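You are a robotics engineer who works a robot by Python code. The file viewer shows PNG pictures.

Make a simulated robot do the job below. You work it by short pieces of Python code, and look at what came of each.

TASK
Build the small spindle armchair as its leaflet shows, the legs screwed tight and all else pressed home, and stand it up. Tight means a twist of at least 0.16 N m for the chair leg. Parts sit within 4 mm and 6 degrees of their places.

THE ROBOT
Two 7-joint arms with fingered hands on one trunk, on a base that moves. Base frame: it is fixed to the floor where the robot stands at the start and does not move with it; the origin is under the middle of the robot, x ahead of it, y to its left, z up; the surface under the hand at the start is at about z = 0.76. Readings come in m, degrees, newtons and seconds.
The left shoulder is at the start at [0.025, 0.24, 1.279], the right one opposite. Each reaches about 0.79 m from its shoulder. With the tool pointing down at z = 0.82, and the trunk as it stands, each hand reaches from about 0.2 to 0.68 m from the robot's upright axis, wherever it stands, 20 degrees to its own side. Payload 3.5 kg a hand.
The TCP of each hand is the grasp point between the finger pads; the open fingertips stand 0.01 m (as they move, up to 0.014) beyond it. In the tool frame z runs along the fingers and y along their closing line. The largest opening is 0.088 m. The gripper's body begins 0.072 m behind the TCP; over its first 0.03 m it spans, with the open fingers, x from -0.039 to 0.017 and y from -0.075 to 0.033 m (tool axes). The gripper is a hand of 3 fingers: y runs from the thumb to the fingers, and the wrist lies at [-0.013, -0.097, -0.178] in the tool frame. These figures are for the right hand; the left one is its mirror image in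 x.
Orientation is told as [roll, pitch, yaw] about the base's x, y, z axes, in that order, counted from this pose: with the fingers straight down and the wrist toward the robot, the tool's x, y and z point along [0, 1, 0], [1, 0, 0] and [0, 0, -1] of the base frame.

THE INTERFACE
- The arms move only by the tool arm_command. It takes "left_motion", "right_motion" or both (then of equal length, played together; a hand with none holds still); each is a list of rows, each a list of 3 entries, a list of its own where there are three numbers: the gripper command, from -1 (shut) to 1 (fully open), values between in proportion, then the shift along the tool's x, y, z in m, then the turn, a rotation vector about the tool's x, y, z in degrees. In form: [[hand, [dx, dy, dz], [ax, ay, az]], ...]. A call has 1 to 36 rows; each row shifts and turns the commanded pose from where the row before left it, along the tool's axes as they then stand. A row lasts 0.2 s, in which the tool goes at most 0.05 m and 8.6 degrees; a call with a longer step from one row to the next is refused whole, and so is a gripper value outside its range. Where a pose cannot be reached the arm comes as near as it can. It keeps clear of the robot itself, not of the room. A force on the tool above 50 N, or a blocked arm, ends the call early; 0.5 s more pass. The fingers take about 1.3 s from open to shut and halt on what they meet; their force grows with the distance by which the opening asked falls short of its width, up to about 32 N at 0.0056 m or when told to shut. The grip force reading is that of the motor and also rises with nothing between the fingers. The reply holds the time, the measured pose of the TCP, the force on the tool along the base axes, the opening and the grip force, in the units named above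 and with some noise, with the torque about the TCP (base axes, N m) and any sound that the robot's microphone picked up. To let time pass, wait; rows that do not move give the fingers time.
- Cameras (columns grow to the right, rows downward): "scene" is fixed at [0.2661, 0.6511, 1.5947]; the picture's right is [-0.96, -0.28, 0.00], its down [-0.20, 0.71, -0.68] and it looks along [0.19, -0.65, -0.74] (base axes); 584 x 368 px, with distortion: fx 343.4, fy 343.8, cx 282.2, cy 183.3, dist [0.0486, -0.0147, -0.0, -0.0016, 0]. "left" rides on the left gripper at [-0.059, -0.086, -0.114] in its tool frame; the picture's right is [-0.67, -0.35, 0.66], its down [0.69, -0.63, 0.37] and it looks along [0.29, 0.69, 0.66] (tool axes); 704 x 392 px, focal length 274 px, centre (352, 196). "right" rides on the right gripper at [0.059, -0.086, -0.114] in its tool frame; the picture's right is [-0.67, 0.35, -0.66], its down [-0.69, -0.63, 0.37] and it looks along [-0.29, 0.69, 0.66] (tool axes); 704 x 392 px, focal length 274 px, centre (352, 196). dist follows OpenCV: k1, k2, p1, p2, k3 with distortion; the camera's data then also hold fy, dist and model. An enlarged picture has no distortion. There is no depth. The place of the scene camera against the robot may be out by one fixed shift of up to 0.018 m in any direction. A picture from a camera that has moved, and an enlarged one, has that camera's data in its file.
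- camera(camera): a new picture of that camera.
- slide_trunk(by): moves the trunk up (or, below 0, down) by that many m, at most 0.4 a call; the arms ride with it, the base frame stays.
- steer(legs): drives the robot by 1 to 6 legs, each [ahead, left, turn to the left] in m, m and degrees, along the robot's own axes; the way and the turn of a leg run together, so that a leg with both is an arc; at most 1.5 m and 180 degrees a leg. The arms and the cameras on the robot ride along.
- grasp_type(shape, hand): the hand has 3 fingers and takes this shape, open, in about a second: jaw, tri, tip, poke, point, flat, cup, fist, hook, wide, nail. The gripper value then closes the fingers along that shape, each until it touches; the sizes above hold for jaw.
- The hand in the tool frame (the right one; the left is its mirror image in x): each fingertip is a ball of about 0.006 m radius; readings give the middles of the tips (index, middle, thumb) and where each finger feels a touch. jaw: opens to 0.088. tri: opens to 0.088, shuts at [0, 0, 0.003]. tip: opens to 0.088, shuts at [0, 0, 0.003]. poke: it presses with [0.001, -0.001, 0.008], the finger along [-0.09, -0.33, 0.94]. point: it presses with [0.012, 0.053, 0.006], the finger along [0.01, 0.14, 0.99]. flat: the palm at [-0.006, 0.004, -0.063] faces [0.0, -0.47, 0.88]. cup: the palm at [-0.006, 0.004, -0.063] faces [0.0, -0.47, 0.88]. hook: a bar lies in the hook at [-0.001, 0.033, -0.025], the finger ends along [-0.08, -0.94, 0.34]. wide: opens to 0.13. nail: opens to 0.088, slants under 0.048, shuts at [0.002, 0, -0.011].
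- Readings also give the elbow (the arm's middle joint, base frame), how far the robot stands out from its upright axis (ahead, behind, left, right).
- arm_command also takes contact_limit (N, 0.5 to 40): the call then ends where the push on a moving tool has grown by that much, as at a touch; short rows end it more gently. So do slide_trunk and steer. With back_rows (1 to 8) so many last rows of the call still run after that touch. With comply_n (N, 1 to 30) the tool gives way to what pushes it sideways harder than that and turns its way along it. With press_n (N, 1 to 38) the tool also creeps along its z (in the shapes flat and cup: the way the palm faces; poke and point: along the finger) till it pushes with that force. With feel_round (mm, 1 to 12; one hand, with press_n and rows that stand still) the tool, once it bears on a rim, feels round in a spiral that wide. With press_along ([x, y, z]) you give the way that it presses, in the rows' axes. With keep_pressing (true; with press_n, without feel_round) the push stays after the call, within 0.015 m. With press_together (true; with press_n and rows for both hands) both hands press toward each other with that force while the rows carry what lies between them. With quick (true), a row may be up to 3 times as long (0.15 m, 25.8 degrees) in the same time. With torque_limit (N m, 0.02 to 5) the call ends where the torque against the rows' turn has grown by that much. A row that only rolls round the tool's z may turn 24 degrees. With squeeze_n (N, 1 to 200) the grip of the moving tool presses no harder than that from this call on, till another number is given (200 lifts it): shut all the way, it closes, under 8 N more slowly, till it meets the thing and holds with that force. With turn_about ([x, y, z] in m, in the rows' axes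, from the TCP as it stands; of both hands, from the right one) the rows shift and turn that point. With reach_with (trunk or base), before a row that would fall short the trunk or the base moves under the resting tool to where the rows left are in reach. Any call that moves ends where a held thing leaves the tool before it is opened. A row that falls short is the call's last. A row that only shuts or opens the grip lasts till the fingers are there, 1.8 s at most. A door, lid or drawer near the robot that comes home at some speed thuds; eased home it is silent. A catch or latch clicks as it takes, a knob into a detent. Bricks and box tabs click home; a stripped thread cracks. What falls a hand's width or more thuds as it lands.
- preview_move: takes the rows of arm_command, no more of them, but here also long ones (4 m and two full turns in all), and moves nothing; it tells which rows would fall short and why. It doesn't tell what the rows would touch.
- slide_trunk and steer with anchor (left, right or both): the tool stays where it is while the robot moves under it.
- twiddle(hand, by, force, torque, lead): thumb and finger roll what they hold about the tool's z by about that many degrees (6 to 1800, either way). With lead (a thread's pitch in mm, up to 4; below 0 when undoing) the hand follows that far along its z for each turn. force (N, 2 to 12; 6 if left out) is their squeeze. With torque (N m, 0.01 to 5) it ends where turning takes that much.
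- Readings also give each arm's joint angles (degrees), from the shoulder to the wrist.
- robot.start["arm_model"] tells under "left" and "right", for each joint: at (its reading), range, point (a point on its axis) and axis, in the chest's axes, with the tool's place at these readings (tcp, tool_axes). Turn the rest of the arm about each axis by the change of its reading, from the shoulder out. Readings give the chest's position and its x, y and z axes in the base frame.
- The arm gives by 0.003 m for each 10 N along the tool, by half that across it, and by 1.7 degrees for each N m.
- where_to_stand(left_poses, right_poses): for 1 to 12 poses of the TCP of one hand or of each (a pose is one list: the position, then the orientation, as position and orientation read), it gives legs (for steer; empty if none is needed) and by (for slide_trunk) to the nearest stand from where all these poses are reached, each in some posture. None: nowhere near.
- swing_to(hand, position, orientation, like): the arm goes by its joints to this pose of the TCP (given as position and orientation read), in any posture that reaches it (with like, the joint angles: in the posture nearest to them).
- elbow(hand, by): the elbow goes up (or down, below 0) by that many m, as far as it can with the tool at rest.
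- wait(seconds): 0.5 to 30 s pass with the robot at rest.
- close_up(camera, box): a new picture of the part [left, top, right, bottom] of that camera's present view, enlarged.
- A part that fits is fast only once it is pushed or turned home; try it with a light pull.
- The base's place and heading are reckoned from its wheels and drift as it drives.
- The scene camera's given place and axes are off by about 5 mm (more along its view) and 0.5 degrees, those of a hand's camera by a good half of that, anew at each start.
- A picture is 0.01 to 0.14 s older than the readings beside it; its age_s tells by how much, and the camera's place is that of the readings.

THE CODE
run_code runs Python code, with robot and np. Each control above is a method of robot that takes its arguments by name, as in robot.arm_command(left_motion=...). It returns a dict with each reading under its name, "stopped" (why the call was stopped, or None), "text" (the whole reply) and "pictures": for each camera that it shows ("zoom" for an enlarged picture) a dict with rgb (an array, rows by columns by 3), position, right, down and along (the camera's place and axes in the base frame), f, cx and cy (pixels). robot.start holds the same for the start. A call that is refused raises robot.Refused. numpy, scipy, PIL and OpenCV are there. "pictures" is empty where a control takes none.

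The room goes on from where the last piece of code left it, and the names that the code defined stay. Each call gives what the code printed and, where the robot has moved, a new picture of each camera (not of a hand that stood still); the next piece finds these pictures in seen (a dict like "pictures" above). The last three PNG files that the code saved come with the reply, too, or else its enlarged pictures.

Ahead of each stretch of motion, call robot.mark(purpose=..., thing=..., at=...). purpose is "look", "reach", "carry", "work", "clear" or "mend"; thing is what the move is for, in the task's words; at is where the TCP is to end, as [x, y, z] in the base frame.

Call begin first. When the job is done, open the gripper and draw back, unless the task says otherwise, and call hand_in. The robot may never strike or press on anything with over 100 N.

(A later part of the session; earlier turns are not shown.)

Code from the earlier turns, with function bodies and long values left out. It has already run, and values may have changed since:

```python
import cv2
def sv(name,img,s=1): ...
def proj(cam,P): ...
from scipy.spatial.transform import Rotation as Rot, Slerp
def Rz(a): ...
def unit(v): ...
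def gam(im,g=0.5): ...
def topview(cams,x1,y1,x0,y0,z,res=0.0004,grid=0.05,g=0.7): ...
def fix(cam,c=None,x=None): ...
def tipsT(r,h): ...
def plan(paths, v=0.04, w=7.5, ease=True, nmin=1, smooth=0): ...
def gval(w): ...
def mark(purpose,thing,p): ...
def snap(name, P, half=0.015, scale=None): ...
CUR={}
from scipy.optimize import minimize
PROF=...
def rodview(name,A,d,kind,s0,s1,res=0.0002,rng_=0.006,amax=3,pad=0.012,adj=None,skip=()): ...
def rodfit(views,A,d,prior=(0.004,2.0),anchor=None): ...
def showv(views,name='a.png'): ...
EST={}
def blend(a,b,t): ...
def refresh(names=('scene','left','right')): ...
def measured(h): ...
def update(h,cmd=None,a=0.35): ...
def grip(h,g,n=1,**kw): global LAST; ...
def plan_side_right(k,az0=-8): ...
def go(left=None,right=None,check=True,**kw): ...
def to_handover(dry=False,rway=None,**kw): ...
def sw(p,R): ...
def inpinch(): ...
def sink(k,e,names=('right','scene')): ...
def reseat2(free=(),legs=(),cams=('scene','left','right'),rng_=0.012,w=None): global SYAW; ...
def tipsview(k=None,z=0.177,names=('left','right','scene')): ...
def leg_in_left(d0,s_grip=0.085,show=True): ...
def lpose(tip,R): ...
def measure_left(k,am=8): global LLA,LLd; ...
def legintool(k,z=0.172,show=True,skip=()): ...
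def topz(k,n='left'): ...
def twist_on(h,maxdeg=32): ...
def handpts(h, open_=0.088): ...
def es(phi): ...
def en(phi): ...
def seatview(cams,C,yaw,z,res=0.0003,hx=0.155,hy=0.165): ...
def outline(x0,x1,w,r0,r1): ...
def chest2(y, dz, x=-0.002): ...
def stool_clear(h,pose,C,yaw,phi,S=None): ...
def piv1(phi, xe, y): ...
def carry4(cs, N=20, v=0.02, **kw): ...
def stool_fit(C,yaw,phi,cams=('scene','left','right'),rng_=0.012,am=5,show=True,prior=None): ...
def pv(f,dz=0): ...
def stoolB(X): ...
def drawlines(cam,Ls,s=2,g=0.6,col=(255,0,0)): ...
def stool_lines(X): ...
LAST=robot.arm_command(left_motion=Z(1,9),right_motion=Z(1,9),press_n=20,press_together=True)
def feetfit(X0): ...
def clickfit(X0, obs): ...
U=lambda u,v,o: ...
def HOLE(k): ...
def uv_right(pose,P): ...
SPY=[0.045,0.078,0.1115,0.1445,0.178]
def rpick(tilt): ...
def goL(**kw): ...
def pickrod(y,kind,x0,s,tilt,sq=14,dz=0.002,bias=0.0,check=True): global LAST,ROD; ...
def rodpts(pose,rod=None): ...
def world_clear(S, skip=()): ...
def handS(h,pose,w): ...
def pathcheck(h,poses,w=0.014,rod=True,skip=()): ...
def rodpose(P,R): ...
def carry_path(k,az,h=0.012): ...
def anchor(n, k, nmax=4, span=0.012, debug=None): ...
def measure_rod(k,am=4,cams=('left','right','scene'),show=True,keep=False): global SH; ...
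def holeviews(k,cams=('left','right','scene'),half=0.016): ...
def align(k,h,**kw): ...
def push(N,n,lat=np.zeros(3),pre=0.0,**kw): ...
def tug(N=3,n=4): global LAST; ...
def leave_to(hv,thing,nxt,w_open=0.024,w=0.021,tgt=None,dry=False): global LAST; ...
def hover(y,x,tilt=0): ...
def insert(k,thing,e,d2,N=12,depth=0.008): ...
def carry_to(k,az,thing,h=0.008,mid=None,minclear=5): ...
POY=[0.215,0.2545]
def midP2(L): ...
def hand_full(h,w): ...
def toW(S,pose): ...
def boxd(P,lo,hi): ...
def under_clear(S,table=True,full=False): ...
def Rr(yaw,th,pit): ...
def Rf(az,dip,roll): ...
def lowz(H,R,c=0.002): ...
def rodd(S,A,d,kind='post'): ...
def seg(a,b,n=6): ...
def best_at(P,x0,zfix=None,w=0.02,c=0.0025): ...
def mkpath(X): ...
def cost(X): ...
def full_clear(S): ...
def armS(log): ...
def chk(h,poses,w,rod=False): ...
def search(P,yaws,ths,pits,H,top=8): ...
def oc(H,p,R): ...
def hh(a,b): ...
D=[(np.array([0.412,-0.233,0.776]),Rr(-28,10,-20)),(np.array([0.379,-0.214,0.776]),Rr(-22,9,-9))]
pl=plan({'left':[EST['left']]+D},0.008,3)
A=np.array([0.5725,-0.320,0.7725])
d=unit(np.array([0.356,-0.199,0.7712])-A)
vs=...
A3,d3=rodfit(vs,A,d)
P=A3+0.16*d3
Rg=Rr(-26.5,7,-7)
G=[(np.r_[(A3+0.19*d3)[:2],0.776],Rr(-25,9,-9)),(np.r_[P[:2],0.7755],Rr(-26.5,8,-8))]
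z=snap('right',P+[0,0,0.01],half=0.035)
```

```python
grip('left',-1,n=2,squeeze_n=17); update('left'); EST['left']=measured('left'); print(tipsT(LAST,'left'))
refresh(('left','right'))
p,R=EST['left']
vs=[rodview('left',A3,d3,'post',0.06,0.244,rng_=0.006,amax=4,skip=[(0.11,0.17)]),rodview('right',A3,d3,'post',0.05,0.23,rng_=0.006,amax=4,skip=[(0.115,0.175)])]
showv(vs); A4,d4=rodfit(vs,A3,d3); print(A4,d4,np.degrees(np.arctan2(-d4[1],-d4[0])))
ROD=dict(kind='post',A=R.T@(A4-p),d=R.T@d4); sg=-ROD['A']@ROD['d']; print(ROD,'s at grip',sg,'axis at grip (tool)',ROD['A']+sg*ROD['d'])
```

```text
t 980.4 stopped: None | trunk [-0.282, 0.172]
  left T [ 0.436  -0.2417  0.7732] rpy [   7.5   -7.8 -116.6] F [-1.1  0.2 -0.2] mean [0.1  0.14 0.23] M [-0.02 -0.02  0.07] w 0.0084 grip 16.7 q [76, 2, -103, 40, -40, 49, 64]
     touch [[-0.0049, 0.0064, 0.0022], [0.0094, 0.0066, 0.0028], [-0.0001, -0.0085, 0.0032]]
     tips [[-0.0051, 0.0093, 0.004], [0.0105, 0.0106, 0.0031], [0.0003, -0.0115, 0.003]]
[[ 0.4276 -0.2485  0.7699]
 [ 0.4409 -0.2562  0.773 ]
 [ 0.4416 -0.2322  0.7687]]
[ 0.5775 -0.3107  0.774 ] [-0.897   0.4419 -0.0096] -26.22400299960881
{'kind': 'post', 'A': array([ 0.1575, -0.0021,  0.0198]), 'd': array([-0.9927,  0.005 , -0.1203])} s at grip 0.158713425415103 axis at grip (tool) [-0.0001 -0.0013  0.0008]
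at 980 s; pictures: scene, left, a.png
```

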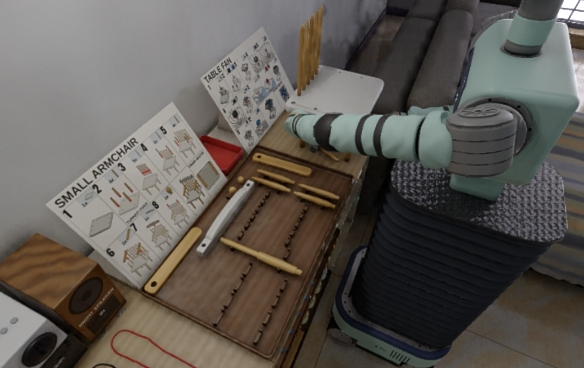

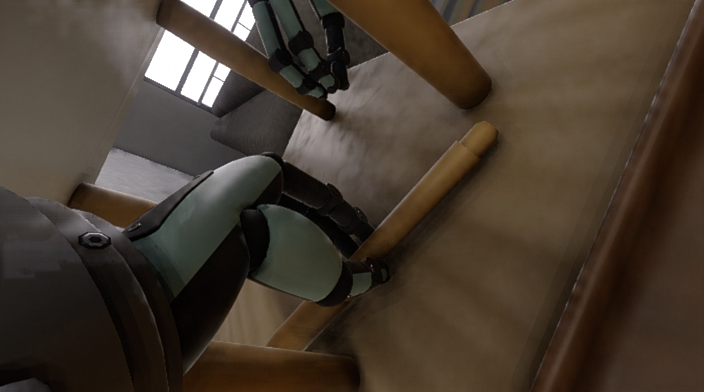

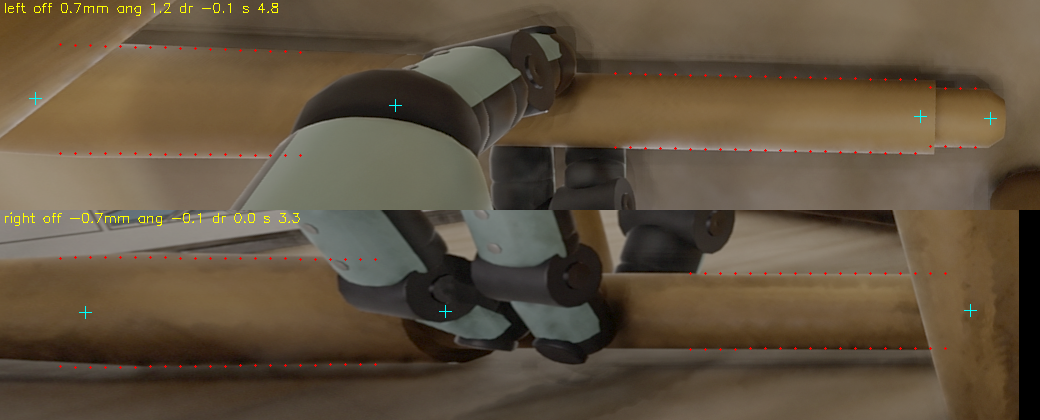

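```python
ROD['A']=ROD['A']+0.003*ROD['d']
p,R=EST['left']
def turn(yaw,tilt,pit=0):
    # present orientation, rolled about the post's own axis, pitched, and yawed
    dd=R@ROD['d']; n=np.cross([0,0,1.],dd); return Rz(yaw)@Rot.from_rotvec(np.radians(pit)*unit(n)).as_matrix()@Rot.from_rotvec(np.radians(tilt)*dd).as_matrix()@R
print(turn(0,10)[:,2],R[:,2],turn(0,0,5)@ROD['d'])
E=[(p+[-0.012,0.012,0.008],turn(-1,4)),(np.array([0.405,-0.205,0.80]),turn(-7,7)),(np.array([0.385,-0.16,0.825]),turn(-20,5)),(np.array([0.37,-0.10,0.845]),turn(-24,2)),(np.array([0.365,-0.045,0.865]),turn(-10,0))]
pl=plan({'left':[EST['left']]+E},0.012,4,smooth=1); lg=chk('left',pl['left'],0.012,rod=True)
print([full_clear(rodpts(ps))[0] for ps in pl['left']]); print([full_clear(toW(hand_full('left',0.012),ps))[0] for ps in pl['left']])
_=go(left=E,v=0.012,w=4,smooth=1,dry=True,quiet=True)
```

```text
[-0.0182 -0.3296 -0.944 ] [ 0.0567 -0.1783 -0.9823] [-0.8929  0.4398 -0.0967]
left hand ('seat', 2) [2, 8, 11, 12, 15, 18, 20, 19, 16, 15, 18, 24, 32, 41, 46, 49, 51, 49, 50, 52, 54]
left err 0.0002 margin 27 body 0.081 low elbow [0.3219 0.0783 1.0925] q end [  85.   47. -108.   98.  -44.   43.   63.]
    room clearance of forearm (0.091, array([ 0.4744, -0.1084,  0.9362]), 'table')
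   forearm ('seat', 17)
   rod ('BL', 0) [5, 10, 11, 4, 5, 6, 6, 8, 8, 10, 6, 4, 1, 0, 4, 9, 19, 32, 47, 54, 56]
['tab', 'tab', 'BL', 'tray', 'tray', 'BL', 'BL', 'BL', 'BL', 'BL', 'BL', 'BL', 'BL', 'BL', 'BL', 'BL', 'BL', 'BL', 'BL', 'shorts', 'shorts']
['seat', 'seat', 'seat', 'seat', 'seat', 'seat', 'seat', 'seat', 'seat', 'seat', 'seat', 'seat', 'seat', 'seat', 'tray', 'tray', 'shorts', 'shorts', 'shorts', 'shorts', 'shorts']
left err 0.0002 margin 27 body 0.081 low elbow [0.3219 0.0783 1.0925] q end [  85.   47. -108.   98.  -44.   43.   63.]
    room clearance of forearm (0.091, array([ 0.4744, -0.1084,  0.9362]), 'table')
21 rows; ['every row is in reach']
at 980 s; pictures: scene
```

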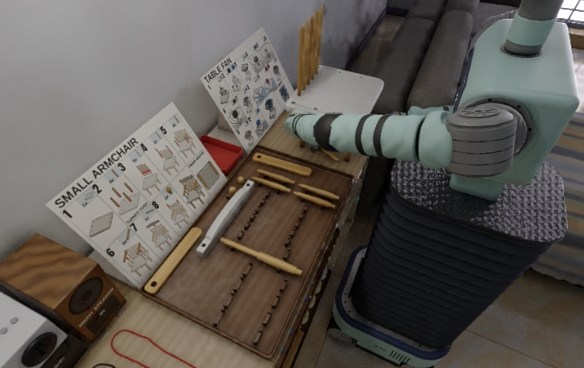

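```python
H12=hand_full('left',0.012)
def rod2(ps):
    s=np.linspace(0,0.246,30); return np.c_[ps[0]+(ROD['A']+s[:,None]*ROD['d'])@ps[1].T,np.interp(s,*PROF['post'].T)]
YS=[-0.228,-0.205,-0.16,-0.10,-0.045]
def mkE(X): X=X.reshape(-1,5); return [(np.array([x[0]/1000,y,x[1]/1000]),turn(*x[2:])) for x,y in zip(X,YS)]
def uc(S,t=True):
    o=under_clear(S,table=t,full=False); return o[1]*1000
X0=np.array([[420,781,-4,4,-1],[400,800,-13,7,-2],[375,825,-25,5,-2],[360,845,-27,2,0],[365,865,-12,0,0]],float)
def costE(X):
    K=[EST['left']]+mkE(X); c=0
    for i in range(len(K)-1):
        for j,ps in enumerate(seg(K[i],K[i+1],5)[1:]):
            goal=min(16,6+2.5*(4*i+j)); c+=max(0,goal-uc(rod2(ps),i>0))**2+max(0,goal-2-uc(toW(H12,ps),False))**2+max(0,2-uc(rod2(ps)))**2
    return c+0.02*((X-X0.ravel())**2).sum()
s=minimize(costE,X0.ravel(),method='L-BFGS-B',options=dict(maxiter=30,eps=0.05)); print(s.fun,np.round(s.x.reshape(-1,5)))
E=mkE(s.x); pl=plan({'left':[EST['left']]+E},0.012,4,smooth=1); lg=chk('left',pl['left'],0.012); print([(under_clear(rod2(ps))[0],round(uc(rod2(ps)))) for ps in pl['left']])
_=go(left=E,v=0.012,w=4,smooth=1,dry=True,quiet=True)
```

```text
7.67971750077816 [[417. 789.  -2.  11.  -1.]
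 [397. 810. -11.  14.  -9.]
 [375. 824. -25.   5.  -2.]
 [360. 845. -27.   2.  -0.]
 [365. 865. -12.  -0.  -0.]]
left hand ('seat', 3) [3, 9, 14, 16, 14, 15, 15, 16, 15, 16, 14, 16, 21, 29, 38, 45, 49, 52, 49, 50, 52, 54]
left err 0.0001 margin 27 body 0.079 low elbow [0.3176 0.0825 1.0819] q end [  85.   47. -107.   97.  -45.   45.   61.]
    room clearance of forearm (0.083, array([ 0.4818, -0.0961,  0.928 ]), 'table')
   forearm ('seat', 17)
[('table', 5), ('table', 9), ('table', 14), ('tray', 15), ('table', 16), ('table', 16), ('BL', 19), ('BL', 20), ('BL', 22), ('BL', 25), ('BL', 29), ('BL', 26), ('BL', 23), ('BL', 20), ('BL', 19), ('BL', 20), ('BL', 19), ('BL', 21), ('BL', 30), ('BL', 44), ('shorts', 54), ('shorts', 56)]
left err 0.0001 margin 27 body 0.079 low elbow [0.3176 0.0825 1.0819] q end [  85.   47. -107.   97.  -45.   45.   61.]
    room clearance of forearm (0.083, array([ 0.4818, -0.0961,  0.928 ]), 'table')
22 rows; ['every row is in reach']
at 980 s; pictures: scene
```

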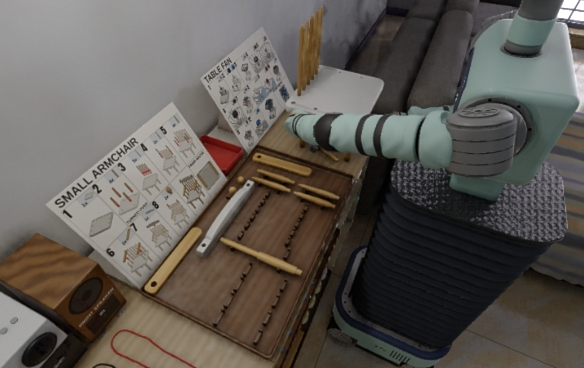

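```python
mark('mend','back post',E[-1][0])
goL(left=E,v=0.012,w=4,smooth=1,contact_limit=3,hold=1)
print(LAST['left_fingertips'])
refresh()
p,R=EST['left']; A=p+R@ROD['A']; d=R@ROD['d']
vs=[rodview('left',A,d,'post',0.04,0.244,rng_=0.008,amax=6,skip=[(0.105,0.17)]),rodview('scene',A,d,'post',0.005,0.244,rng_=0.008,amax=6),rodview('right',A,d,'post',0.005,0.244,rng_=0.008,amax=6)]
showv([v for v in vs if v])
```

```text
t 990.8 stopped: None | trunk [-0.282, 0.172]
  left T [ 0.3661 -0.0438  0.8669] rpy [   7.5   -7.8 -128.8] F [ 0.3  0.6 -0.5] M [-0.    0.06 -0.01] w 0.0073 grip 17.0 q [84, 47, -107, 98, -46, 46, 62]
     touch [[-0.0037, 0.0068, 0.0031], [0.0101, 0.0058, 0.0039], [0.0008, -0.0076, 0.0039]]
   off target left [0.5 0.9 1.5] mm [ 0.  -0.  -0.2] elbow [0.322  0.2579 1.2023]
[[-0.0041, 0.01, 0.0034], [0.0099, 0.0099, 0.0032], [0.001, -0.0104, 0.0032]]
at 991 s; pictures: scene, left, a.png
```

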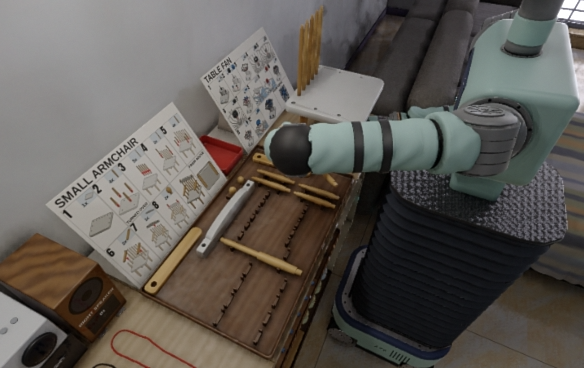

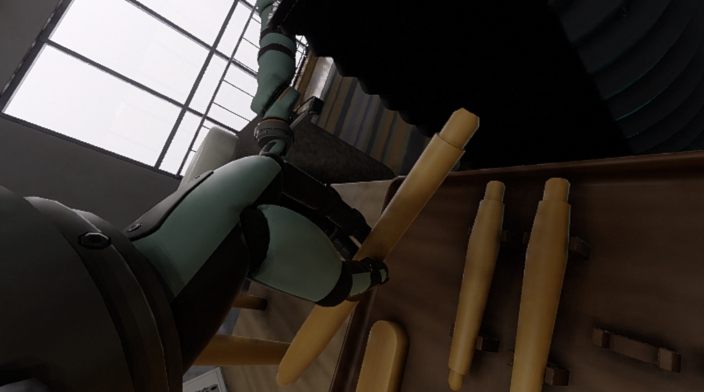

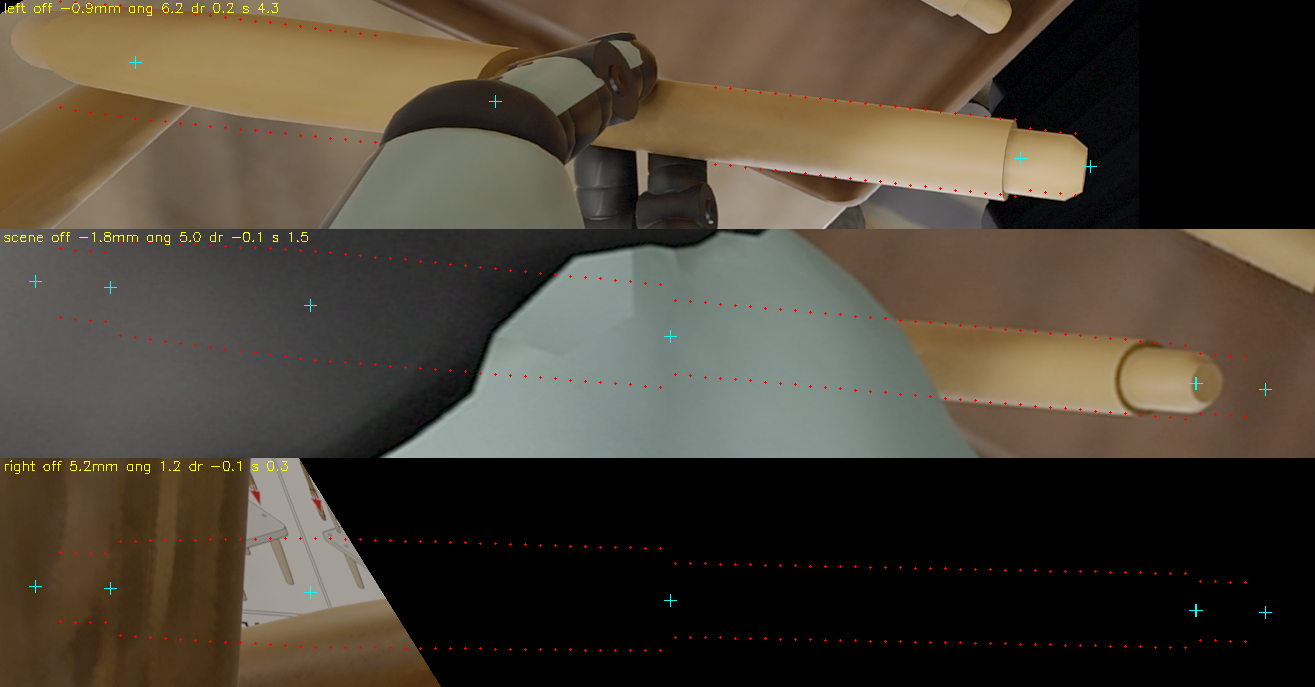

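```python
print(SPY,POY,LAST['clock'])
z=snap('scene',np.array([0.43,0.15,0.78]),half=0.09)
sv('b.png',np.rot90(topview([z],0.60,0.28,0.26,0.03,0.788,res=0.00025,g=0.55,grid=0.02)))
# in-hand pose from the left view alone: turn about the closing line through the grip
g0=np.array([0,-0.0008,0.002]); res=[]
for a in np.arange(8,26,1.0):
    dt=np.array([-np.cos(np.radians(a)),0.0,-np.sin(np.radians(a))]); At=g0-0.156*dt
    c=fix(CUR['left']); res.append((a,np.round(proj(c,np.array([p+R@At,p+R@(At+0.246*dt)])))))
for r in res[::2]: print(r[0],r[1].ravel())
sv('a.png',cv2.resize(gam(CUR['left']['rgb'],0.6),None,fx=2,fy=2,interpolation=cv2.INTER_CUBIC))
```

```text
[0.045, 0.078, 0.1115, 0.1445, 0.178] [0.215, 0.2545] 990.8
8.0 [251. 385. 491. 126.]
10.0 [258. 384. 488. 123.]
12.0 [264. 383. 484. 120.]
14.0 [271. 381. 480. 118.]
16.0 [277. 380. 476. 115.]
18.0 [283. 379. 472. 113.]
20.0 [290. 377. 467. 111.]
22.0 [296. 376. 462. 108.]
24.0 [302. 374. 457. 107.]
at 991 s; pictures: b.png, a.png
```

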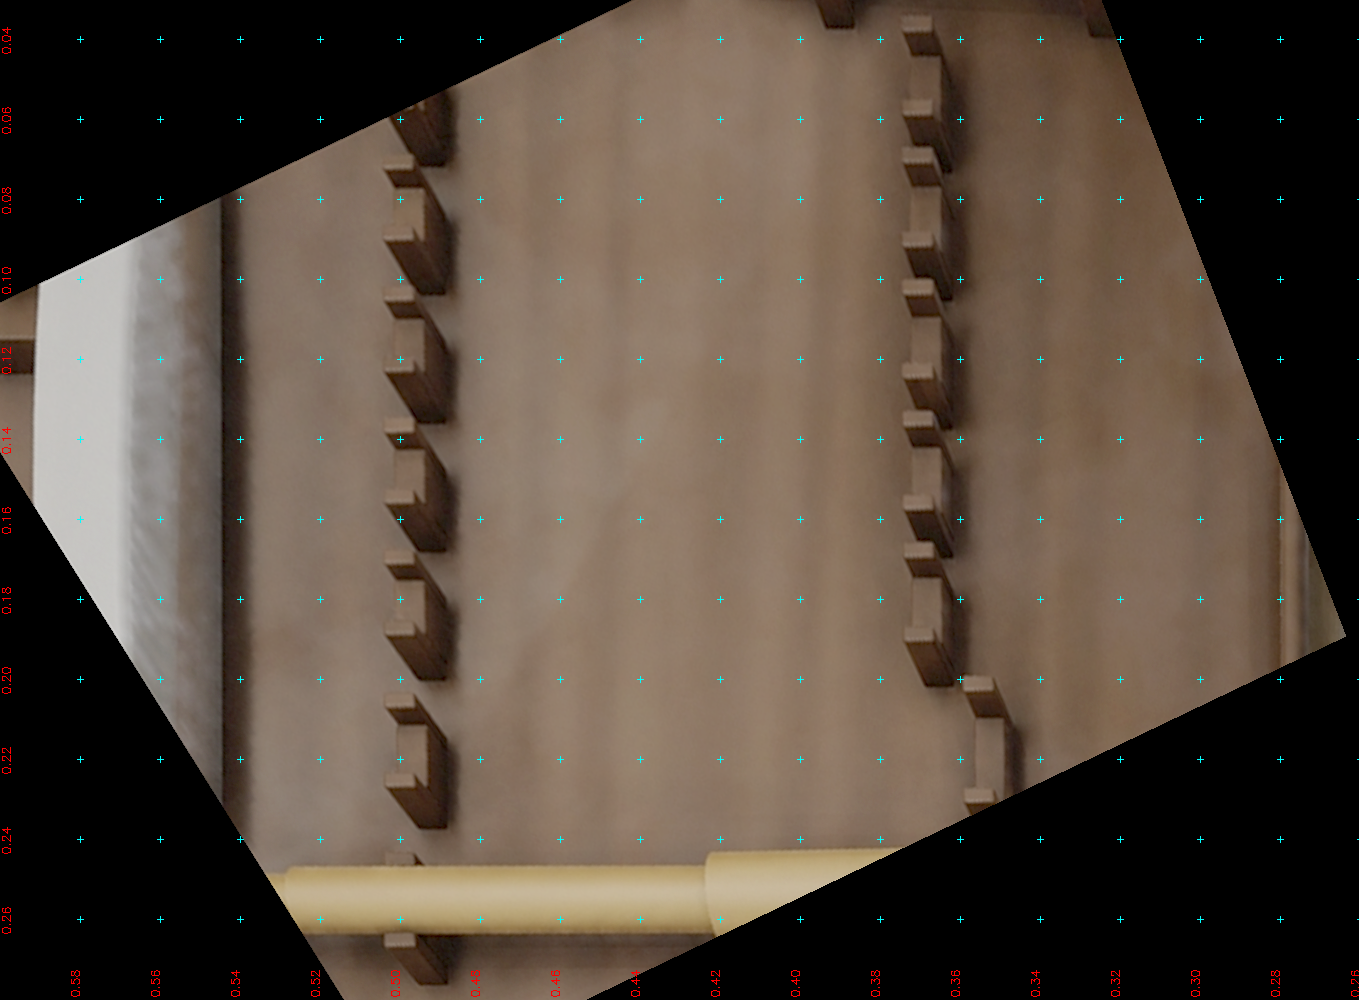

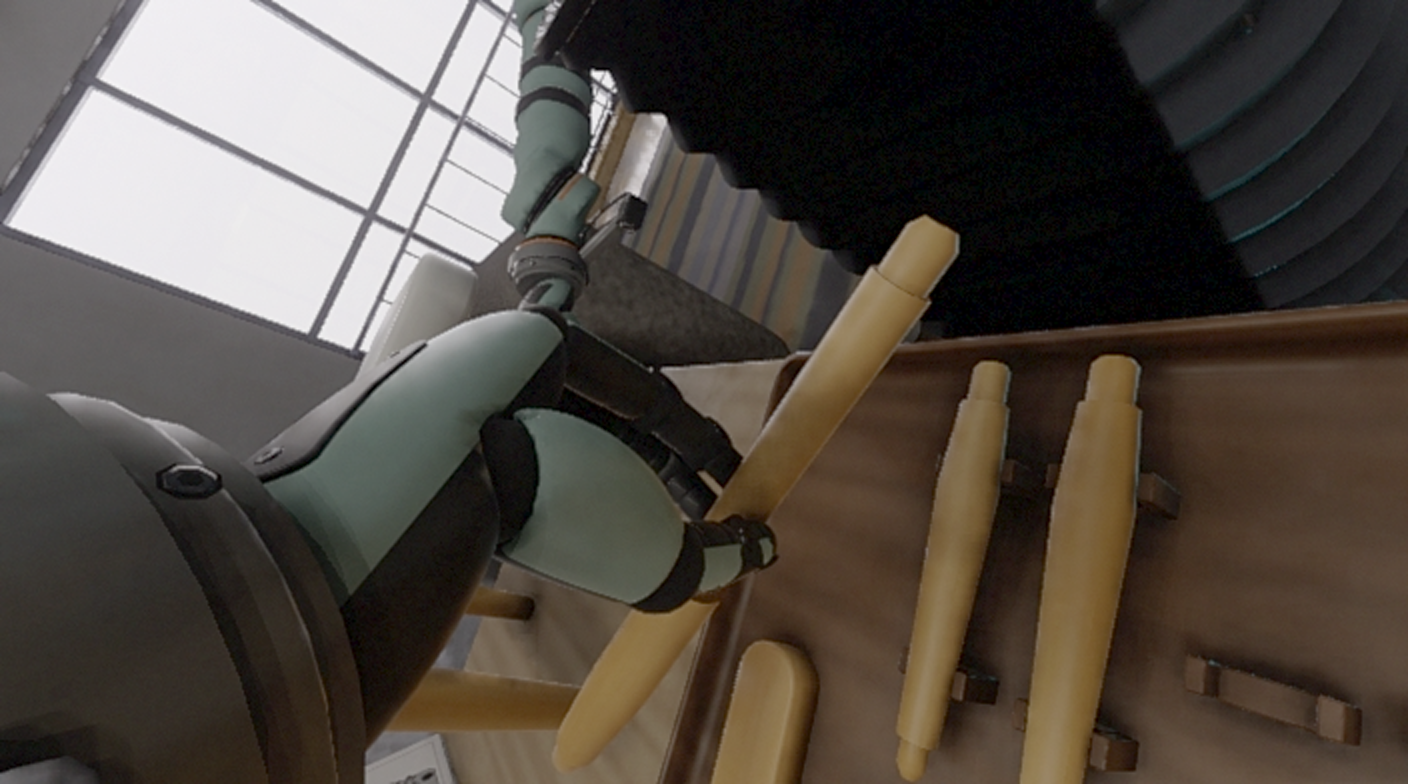

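```python
a=np.radians(18.5); dt=np.array([-np.cos(a),0,-np.sin(a)]); ROD=dict(kind='post',A=g0-0.156*dt,d=dt)
YC=0.0795; Rc=Rr(0,0,-17); tc=np.array([0.389,YC,0.788])-Rc@g0
Hv=(tc+[0,0,0.026],Rc); p,R=EST['left']; m=blend((p,R),Hv,0.6); m[0][2]=0.862; m[0][0]=0.372
pl=plan({'left':[EST['left']]+[m,Hv]},0.02,5,smooth=1); chk('left',pl['left'],0.012)
print([np.round(rod2(ps)[0,:3],3) for ps in pl['left']])
mark('mend','back post',tc)
goL(left=[m,Hv],v=0.02,w=5,smooth=1,hold=1); print(LAST['left_fingertips'])
refresh(('scene','left')); p,R=EST['left']; A=p+R@ROD['A']; d=R@ROD['d']; print(A,d)
sv('a.png',drawlines(CUR['left'],[np.array([A,A+0.246*d]),np.array([[0.3,YC,0.788],[0.3705,YC,0.788],[0.3705,YC-0.0106,0.788],[0.3705,YC+0.0106,0.788],[0.3705,YC,0.788],[0.4995,YC,0.788],[0.4995,YC-0.009,0.788],[0.4995,YC+0.009,0.788]])],s=2))
z=snap('scene',np.array([0.45,YC,0.80]),half=0.09); sv('b.png',drawlines(z,[np.array([A,A+0.246*d])],s=2))
```

```text
left hand ('tray', 18) [55, 55, 54, 54, 52, 46, 38, 34, 25, 18]
left err 0.0000 margin 23 body 0.168 low elbow [0.3192 0.2695 1.205 ] q end [  83.   63. -124.  112.  -43.   -4.   91.]
    room clearance of forearm (0.145, array([0.3486, 0.1756, 0.9897]), 'table')
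   forearm ('tray', 163)
[array([ 0.489, -0.127,  0.835]), array([ 0.497, -0.105,  0.837]), array([ 0.505, -0.08 ,  0.839]), array([ 0.512, -0.055,  0.84 ]), array([ 0.518, -0.03 ,  0.842]), array([ 0.525, -0.005,  0.839]), array([0.531, 0.02 , 0.832]), array([0.538, 0.045, 0.823]), array([0.542, 0.068, 0.815]), array([0.545, 0.08 , 0.81 ])]
t 993.8 stopped: None | trunk [-0.282, 0.172]
  left T [0.3863 0.0767 0.8149] rpy [ 16.7   0.4 -90.1] F [ 0.  -0.7 -0.5] M [-0.01  0.03  0.  ] w 0.0073 grip 17.1 q [84, 62, -125, 112, -41, -5, 90]
     touch [[-0.0042, 0.0073, 0.003], [0.0105, 0.0072, 0.0039], [0.0007, -0.0073, 0.0029]]
   off target left [-1.5 -1.5 -0.3] mm [ 0.4  0.3 -0.1] elbow [0.2747 0.3303 1.2195]
[[-0.0041, 0.01, 0.0034], [0.0099, 0.0099, 0.0032], [0.001, -0.0104, 0.0032]]
[0.5434 0.0778 0.8087] [-0.9995  0.0012  0.0322]
at 994 s; pictures: scene, left, a.png, b.png
```

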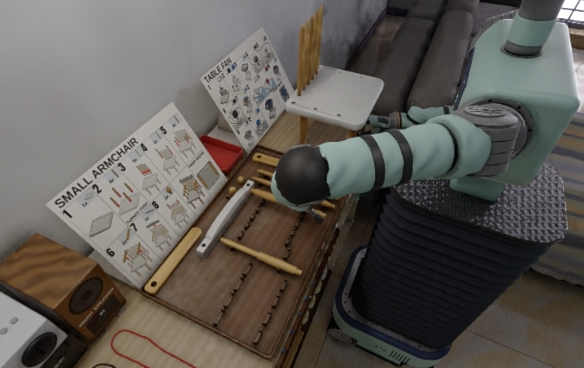

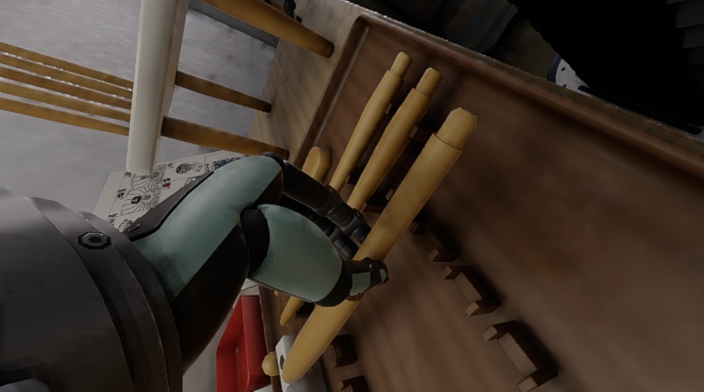

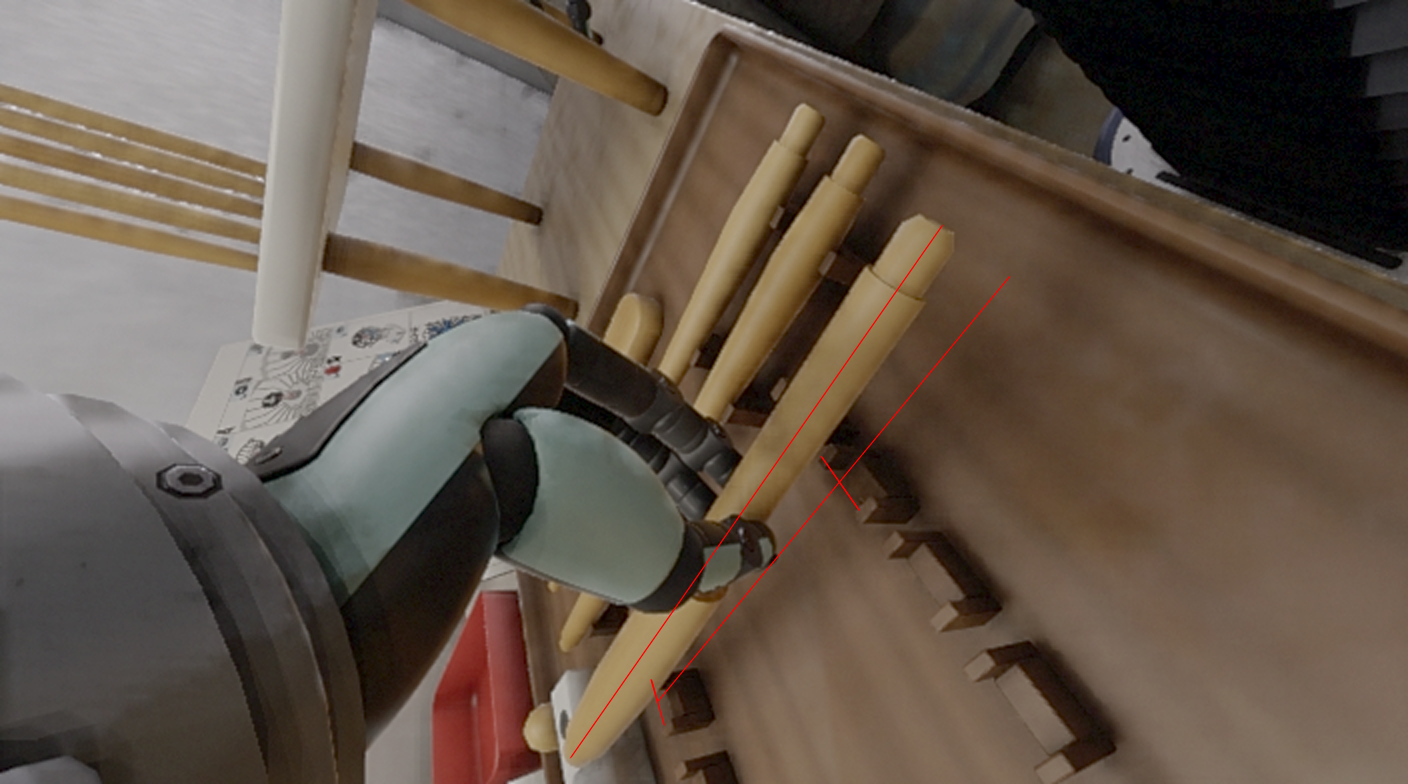

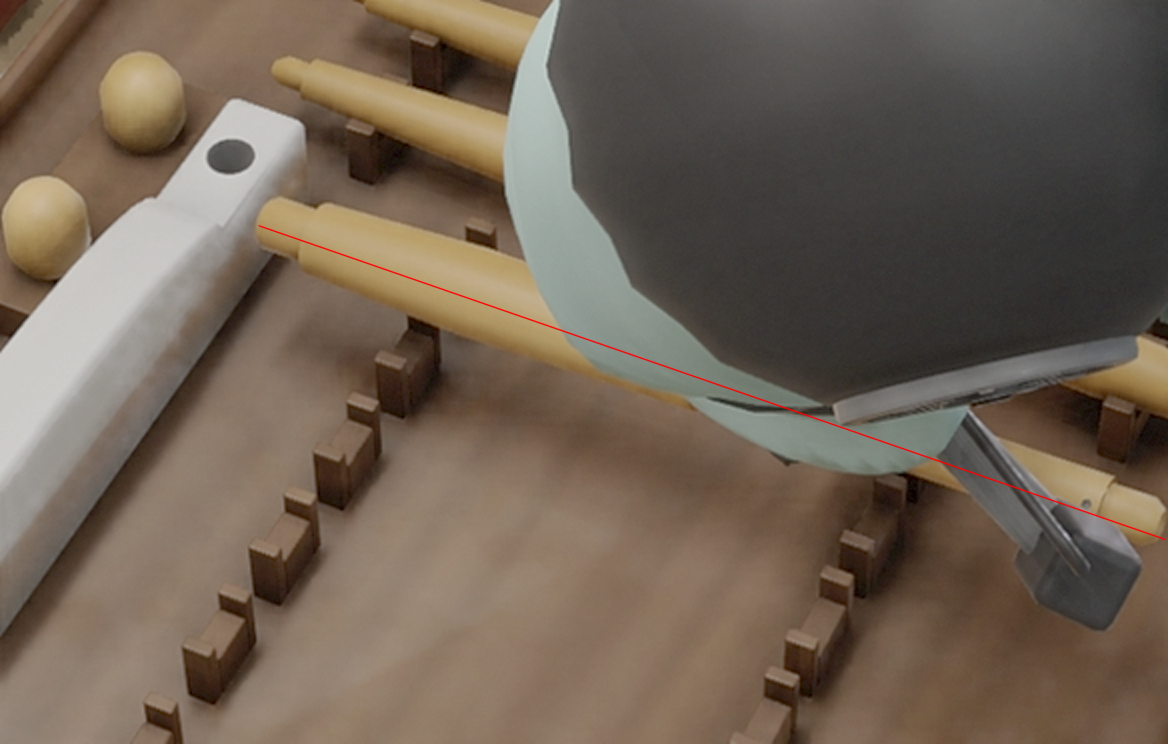

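```python
vs=[rodview('left',A,d,'post',0.03,0.244,rng_=0.006,amax=3,skip=[(0.105,0.17)]),rodview('scene',A,d,'post',0.003,0.238,rng_=0.006,amax=3,skip=[(0.062,0.205)])]
showv(vs); A5,d5=rodfit(vs,A,d,prior=(0.003,3)); print(A5,d5,'grip',R.T@(A5+0.156*d5-p))
for x in (0.4995,0.3705): print(A5+(x-A5[0])/d5[0]*d5)
z=snap('left',np.array([0.3705,0.11,0.788]),half=0.03); sv('b.png',topview([z],0.39,0.15,0.35,0.06,0.788,res=0.0001,g=0.55,grid=0.01))
```

```text
[0.5433 0.0754 0.806 ] [-0.999  0.005  0.045] grip [-0.0002  0.001   0.0027]
[0.4995 0.0756 0.8079]
[0.3705 0.0762 0.8137]
at 994 s; pictures: a.png, b.png
```

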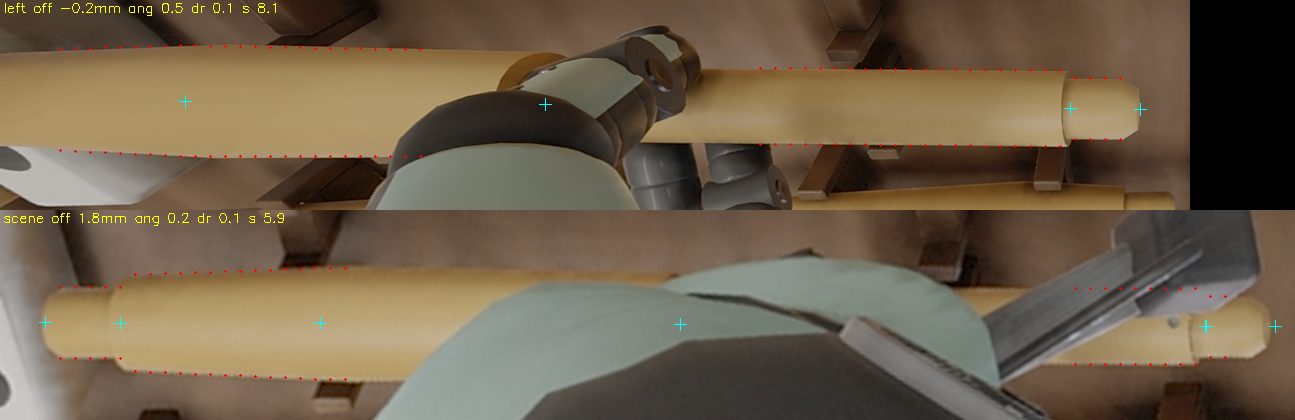

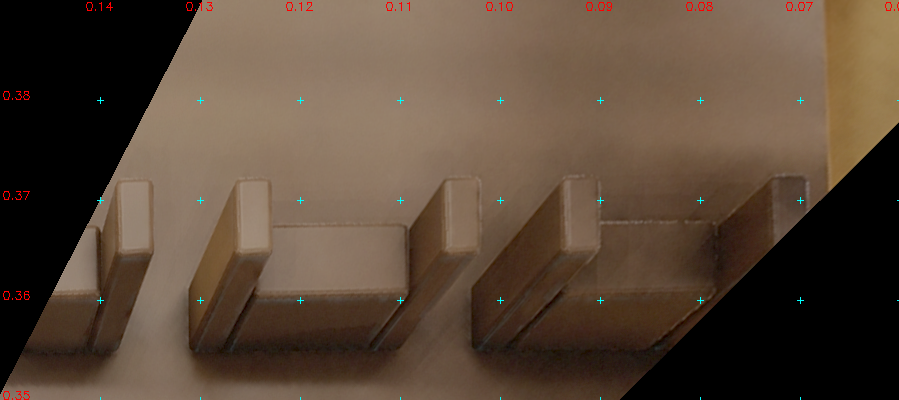

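```python
p,R=EST['left']
go(left=[(p+[0.0005,0.003,-0.005],R),(p+[0.0005,0.003,-0.0285],R)],v=0.005,contact_limit=2); EST['left']=measured('left')
refresh(('scene','left')); p,R=EST['left']
A=np.array([0.543,0.0795,0.797]); d=unit(np.array([-1,0,-0.055]))
vs=[rodview('left',A,d,'post',0.03,0.244,rng_=0.006,amax=3,skip=[(0.105,0.17)]),rodview('scene',A,d,'post',0.003,0.238,rng_=0.006,amax=3,skip=[(0.062,0.205)])]
showv(vs); A5,d5=rodfit(vs,A,d,prior=(0.003,3)); print(A5,d5,'grip',R.T@(A5+0.156*d5-p))
for x in (0.4995,0.3705): print(A5+(x-A5[0])/d5[0]*d5)
z=snap('scene',np.array([0.50,YC,0.79]),half=0.03); sv('b.png',gam(z['rgb'],0.6))
```

```text
t 995.7 stopped: stopped in row 7 (left hand): the force on the tool changed by as much as was asked; the commanded pose now lies on the row's line, as far along as the tool got | trunk [-0.282, 0.172]
  left T [0.3876 0.0825 0.792 ] rpy [ 16.7   0.4 -90.1] F [-0.6 -0.  -0.1] M [-0.01 -0.05 -0.02] w 0.0074 grip 17.5 q [79, 62, -122, 108, -43, -4, 88]
     touch [[-0.0037, 0.0068, 0.003], [0.0107, 0.0062, 0.0046], [0.001, -0.0072, 0.003]]
  + stopped in row 7 (left hand) the force on the tool changed by as much as was asked; the commanded pose now lies on the row's line, as far along as the tool got
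   off target left [-0.1  2.2  5.8] mm [-0.  -0.1  0. ] elbow [0.273  0.3297 1.1992]
[0.5426 0.0713 0.8006] [-0.9953  0.0486 -0.0836] grip [-0.0015  0.0036  0.0051]
[0.4995 0.0734 0.797 ]
[0.3705 0.0797 0.7862]
at 996 s; pictures: scene, left, a.png, b.png
```

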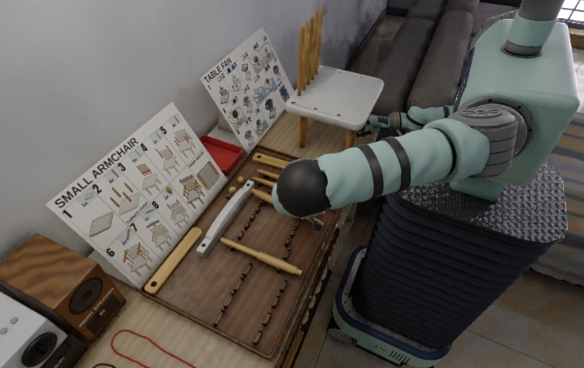

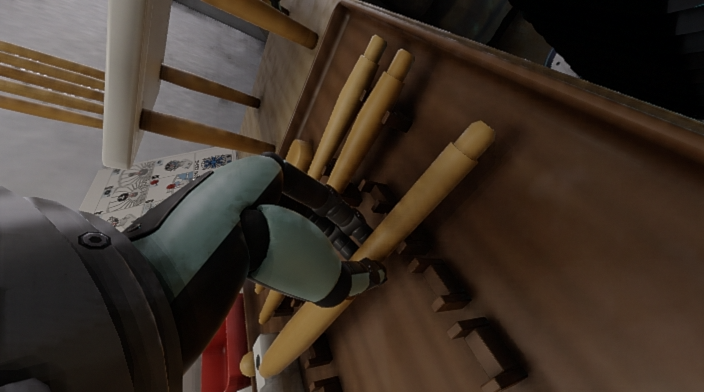

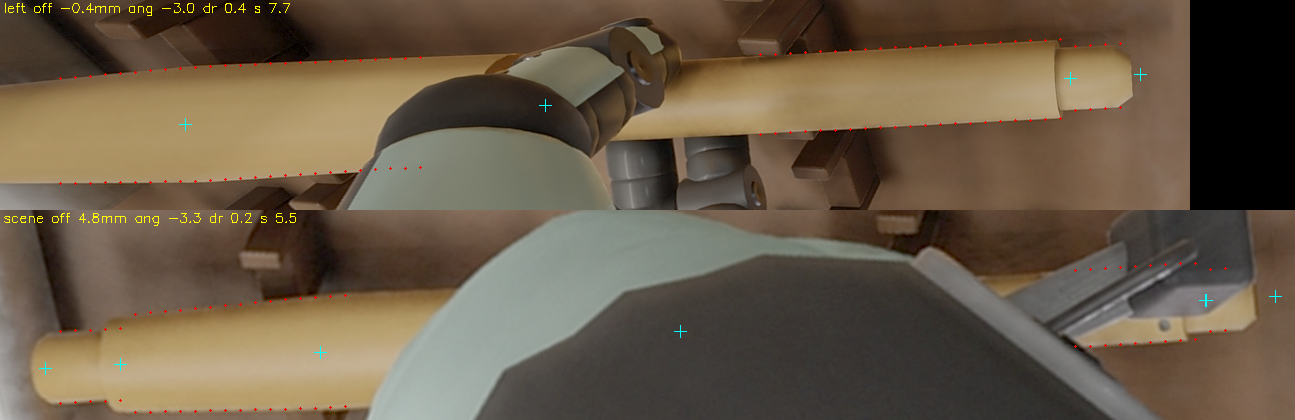

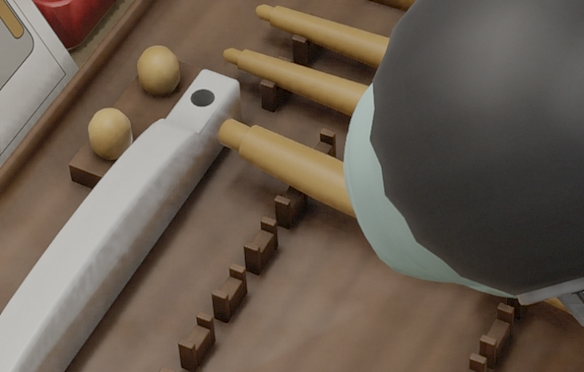

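```python
p,R=EST['left']; c=np.array([0.3705,0.0812,0.787]); Q=Rz(3.6)
go(left=[(c+Q@(p-c)+[-0.001,-0.001,0.0],Q@R)],v=0.004,w=1.2,contact_limit=2.5,hold=1)
refresh(('scene','left')); p,R=EST['left']
vs=[rodview('left',A,d,'post',0.03,0.244,rng_=0.006,amax=3,skip=[(0.105,0.17)]),rodview('scene',A,d,'post',0.003,0.238,rng_=0.006,amax=3,skip=[(0.062,0.205)])]
showv(vs); A5,d5=rodfit(vs,A,d,prior=(0.003,3)); print(A5,d5,'grip',R.T@(A5+0.156*d5-p))
for x in (0.4995,0.3705): print(A5+(x-A5[0])/d5[0]*d5)
z=snap('scene',np.array([0.50,YC,0.79]),half=0.03); sv('b.png',gam(z['rgb'],0.6))
```

```text
t 997.1 stopped: None | trunk [-0.282, 0.172]
  left T [0.3857 0.0803 0.794 ] rpy [ 16.8   0.2 -86.2] F [0.9 0.4 0.3] M [ 0.   -0.01 -0.04] w 0.007 grip 16.8 q [80, 61, -125, 110, -38, -9, 91]
     touch [[-0.0042, 0.007, 0.0028], [0.0102, 0.0077, 0.0049], [0.0022, -0.0069, 0.0021]]
   off target left [-0.7 -1.3  1.7] mm [-0.1 -0.1  0.2] elbow [0.2755 0.3253 1.2049]
[0.5431 0.0793 0.7959] [-0.9988 -0.0037 -0.0484] grip [-0.0005  0.0034  0.0053]
[0.4995 0.0791 0.7937]
[0.3705 0.0786 0.7875]
at 997 s; pictures: scene, left, a.png, b.png
```

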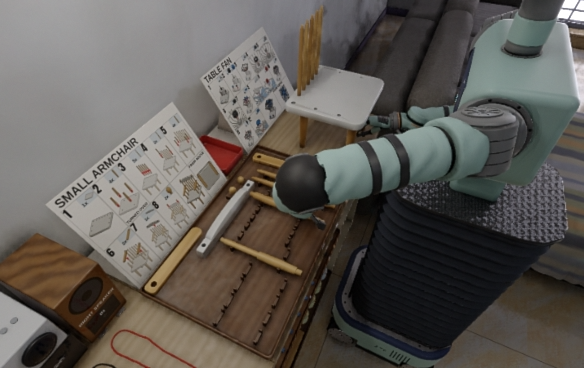

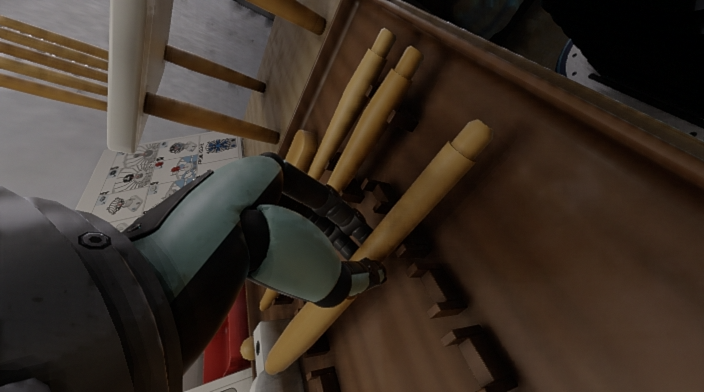

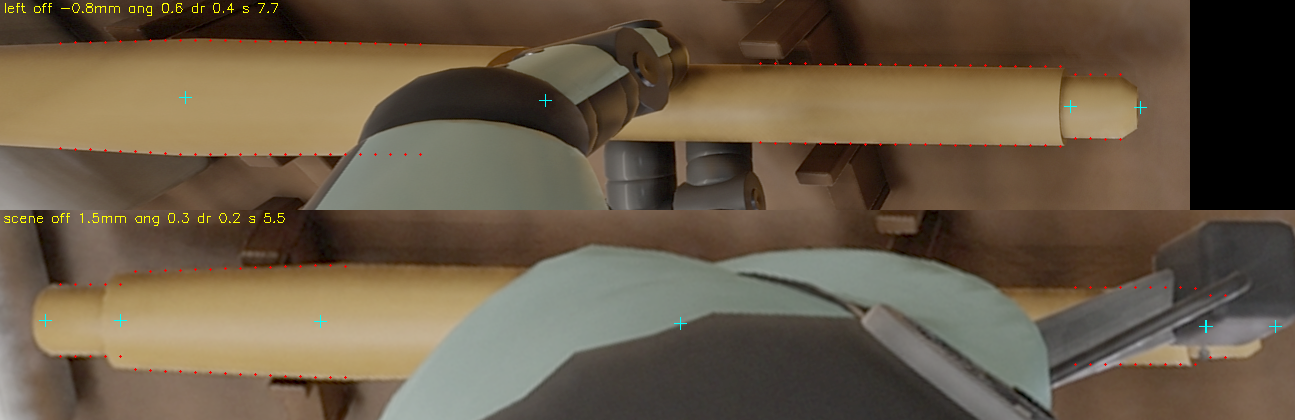

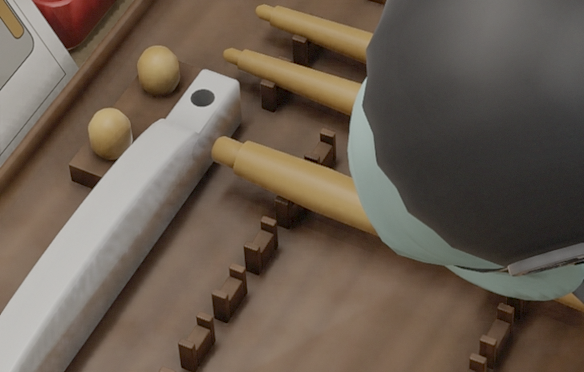

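```python
A6=np.array([0.5455,0.0800,0.7962]); d6=unit(np.array([-0.9988,-0.002,-0.0484]))
Rg=Rr(0,0,-2.8); tg=A6+0.108*d6+Rg[:,2]*0.003+[0,0.0005,0]
mark('mend','back post',tg)
grip('left',gval(0.028),n=1)
go(left=[(tg+[-0.012,0,0.003],Rr(0,0,-5)),(tg,Rg)],v=0.01,w=3,contact_limit=2.5,hold=1); assert not LAST['stopped']
refresh(('left',)); v=rodview('left',A6,d6,'post',0.03,0.244,rng_=0.005,amax=2,skip=[(0.06,0.135)]); showv([v]); print(v['a'],v['b'],v['n'])
assert abs(v['a'])<0.002
grip('left',-1,n=2,squeeze_n=17); EST['left']=measured('left')
refresh(('left','scene')); p,R=EST['left']
vs=[rodview('left',A6,d6,'post',0.03,0.244,rng_=0.006,amax=3,skip=[(0.06,0.135)]),rodview('scene',A6,d6,'post',0.003,0.238,rng_=0.006,amax=3,skip=[(0.02,0.16)])]
showv(vs); print([v['score'] for v in vs])
```

```text
t 998.7 stopped: None | trunk [-0.282, 0.172]
  left T [0.3856 0.0804 0.7941] rpy [ 16.8   0.2 -86.2] F [0.1 0.1 0.4] mean [-0.04  0.05  0.11] M [-0.03  0.04  0.03] w 0.0241 grip 0.0 q [80, 61, -125, 110, -38, -9, 91]
     tips [[-0.0051, 0.0196, 0.0043], [0.0098, 0.0199, 0.0041], [-0.0007, -0.0196, 0.0024]]
t 1002.0 stopped: None | trunk [-0.282, 0.172]
  left T [0.4388 0.0791 0.7882] rpy [  3.1  -0.1 -90.1] F [ 0.2 -0.7  1.1] M [-0.02 -0.03 -0.01] w 0.0245 grip 0.0 q [75, 55, -110, 87, -41, 28, 80]
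   off target left [ 0.4 -1.1  1.1] mm [-0.1 -0.3 -0.1] elbow [0.2877 0.3105 1.1749]
-0.001825372102289661 -0.007842532013501618 [-0.0267 -0.8111  0.5844]
t 1003.5 stopped: None | trunk [-0.282, 0.172]
  left T [0.4387 0.0791 0.7881] rpy [  3.1  -0.1 -90.1] F [-0.   0.1  0.2] mean [-0.1  -0.1  -0.01] M [-0.01 -0.   -0.02] w 0.0085 grip 16.4 q [75, 55, -110, 87, -41, 28, 80]
     touch [[-0.0037, 0.0121, -0.0161], None, [-0.0018, -0.0079, -0.016]]
     tips [[-0.0041, 0.0049, 0.0017], [0.0084, 0.0057, 0.0014], [0.0, -0.0036, -0.0004]]
[np.float64(1.9834390878677368), np.float64(2.452796459197998)]
at 1004 s; pictures: scene, left, a.png
```

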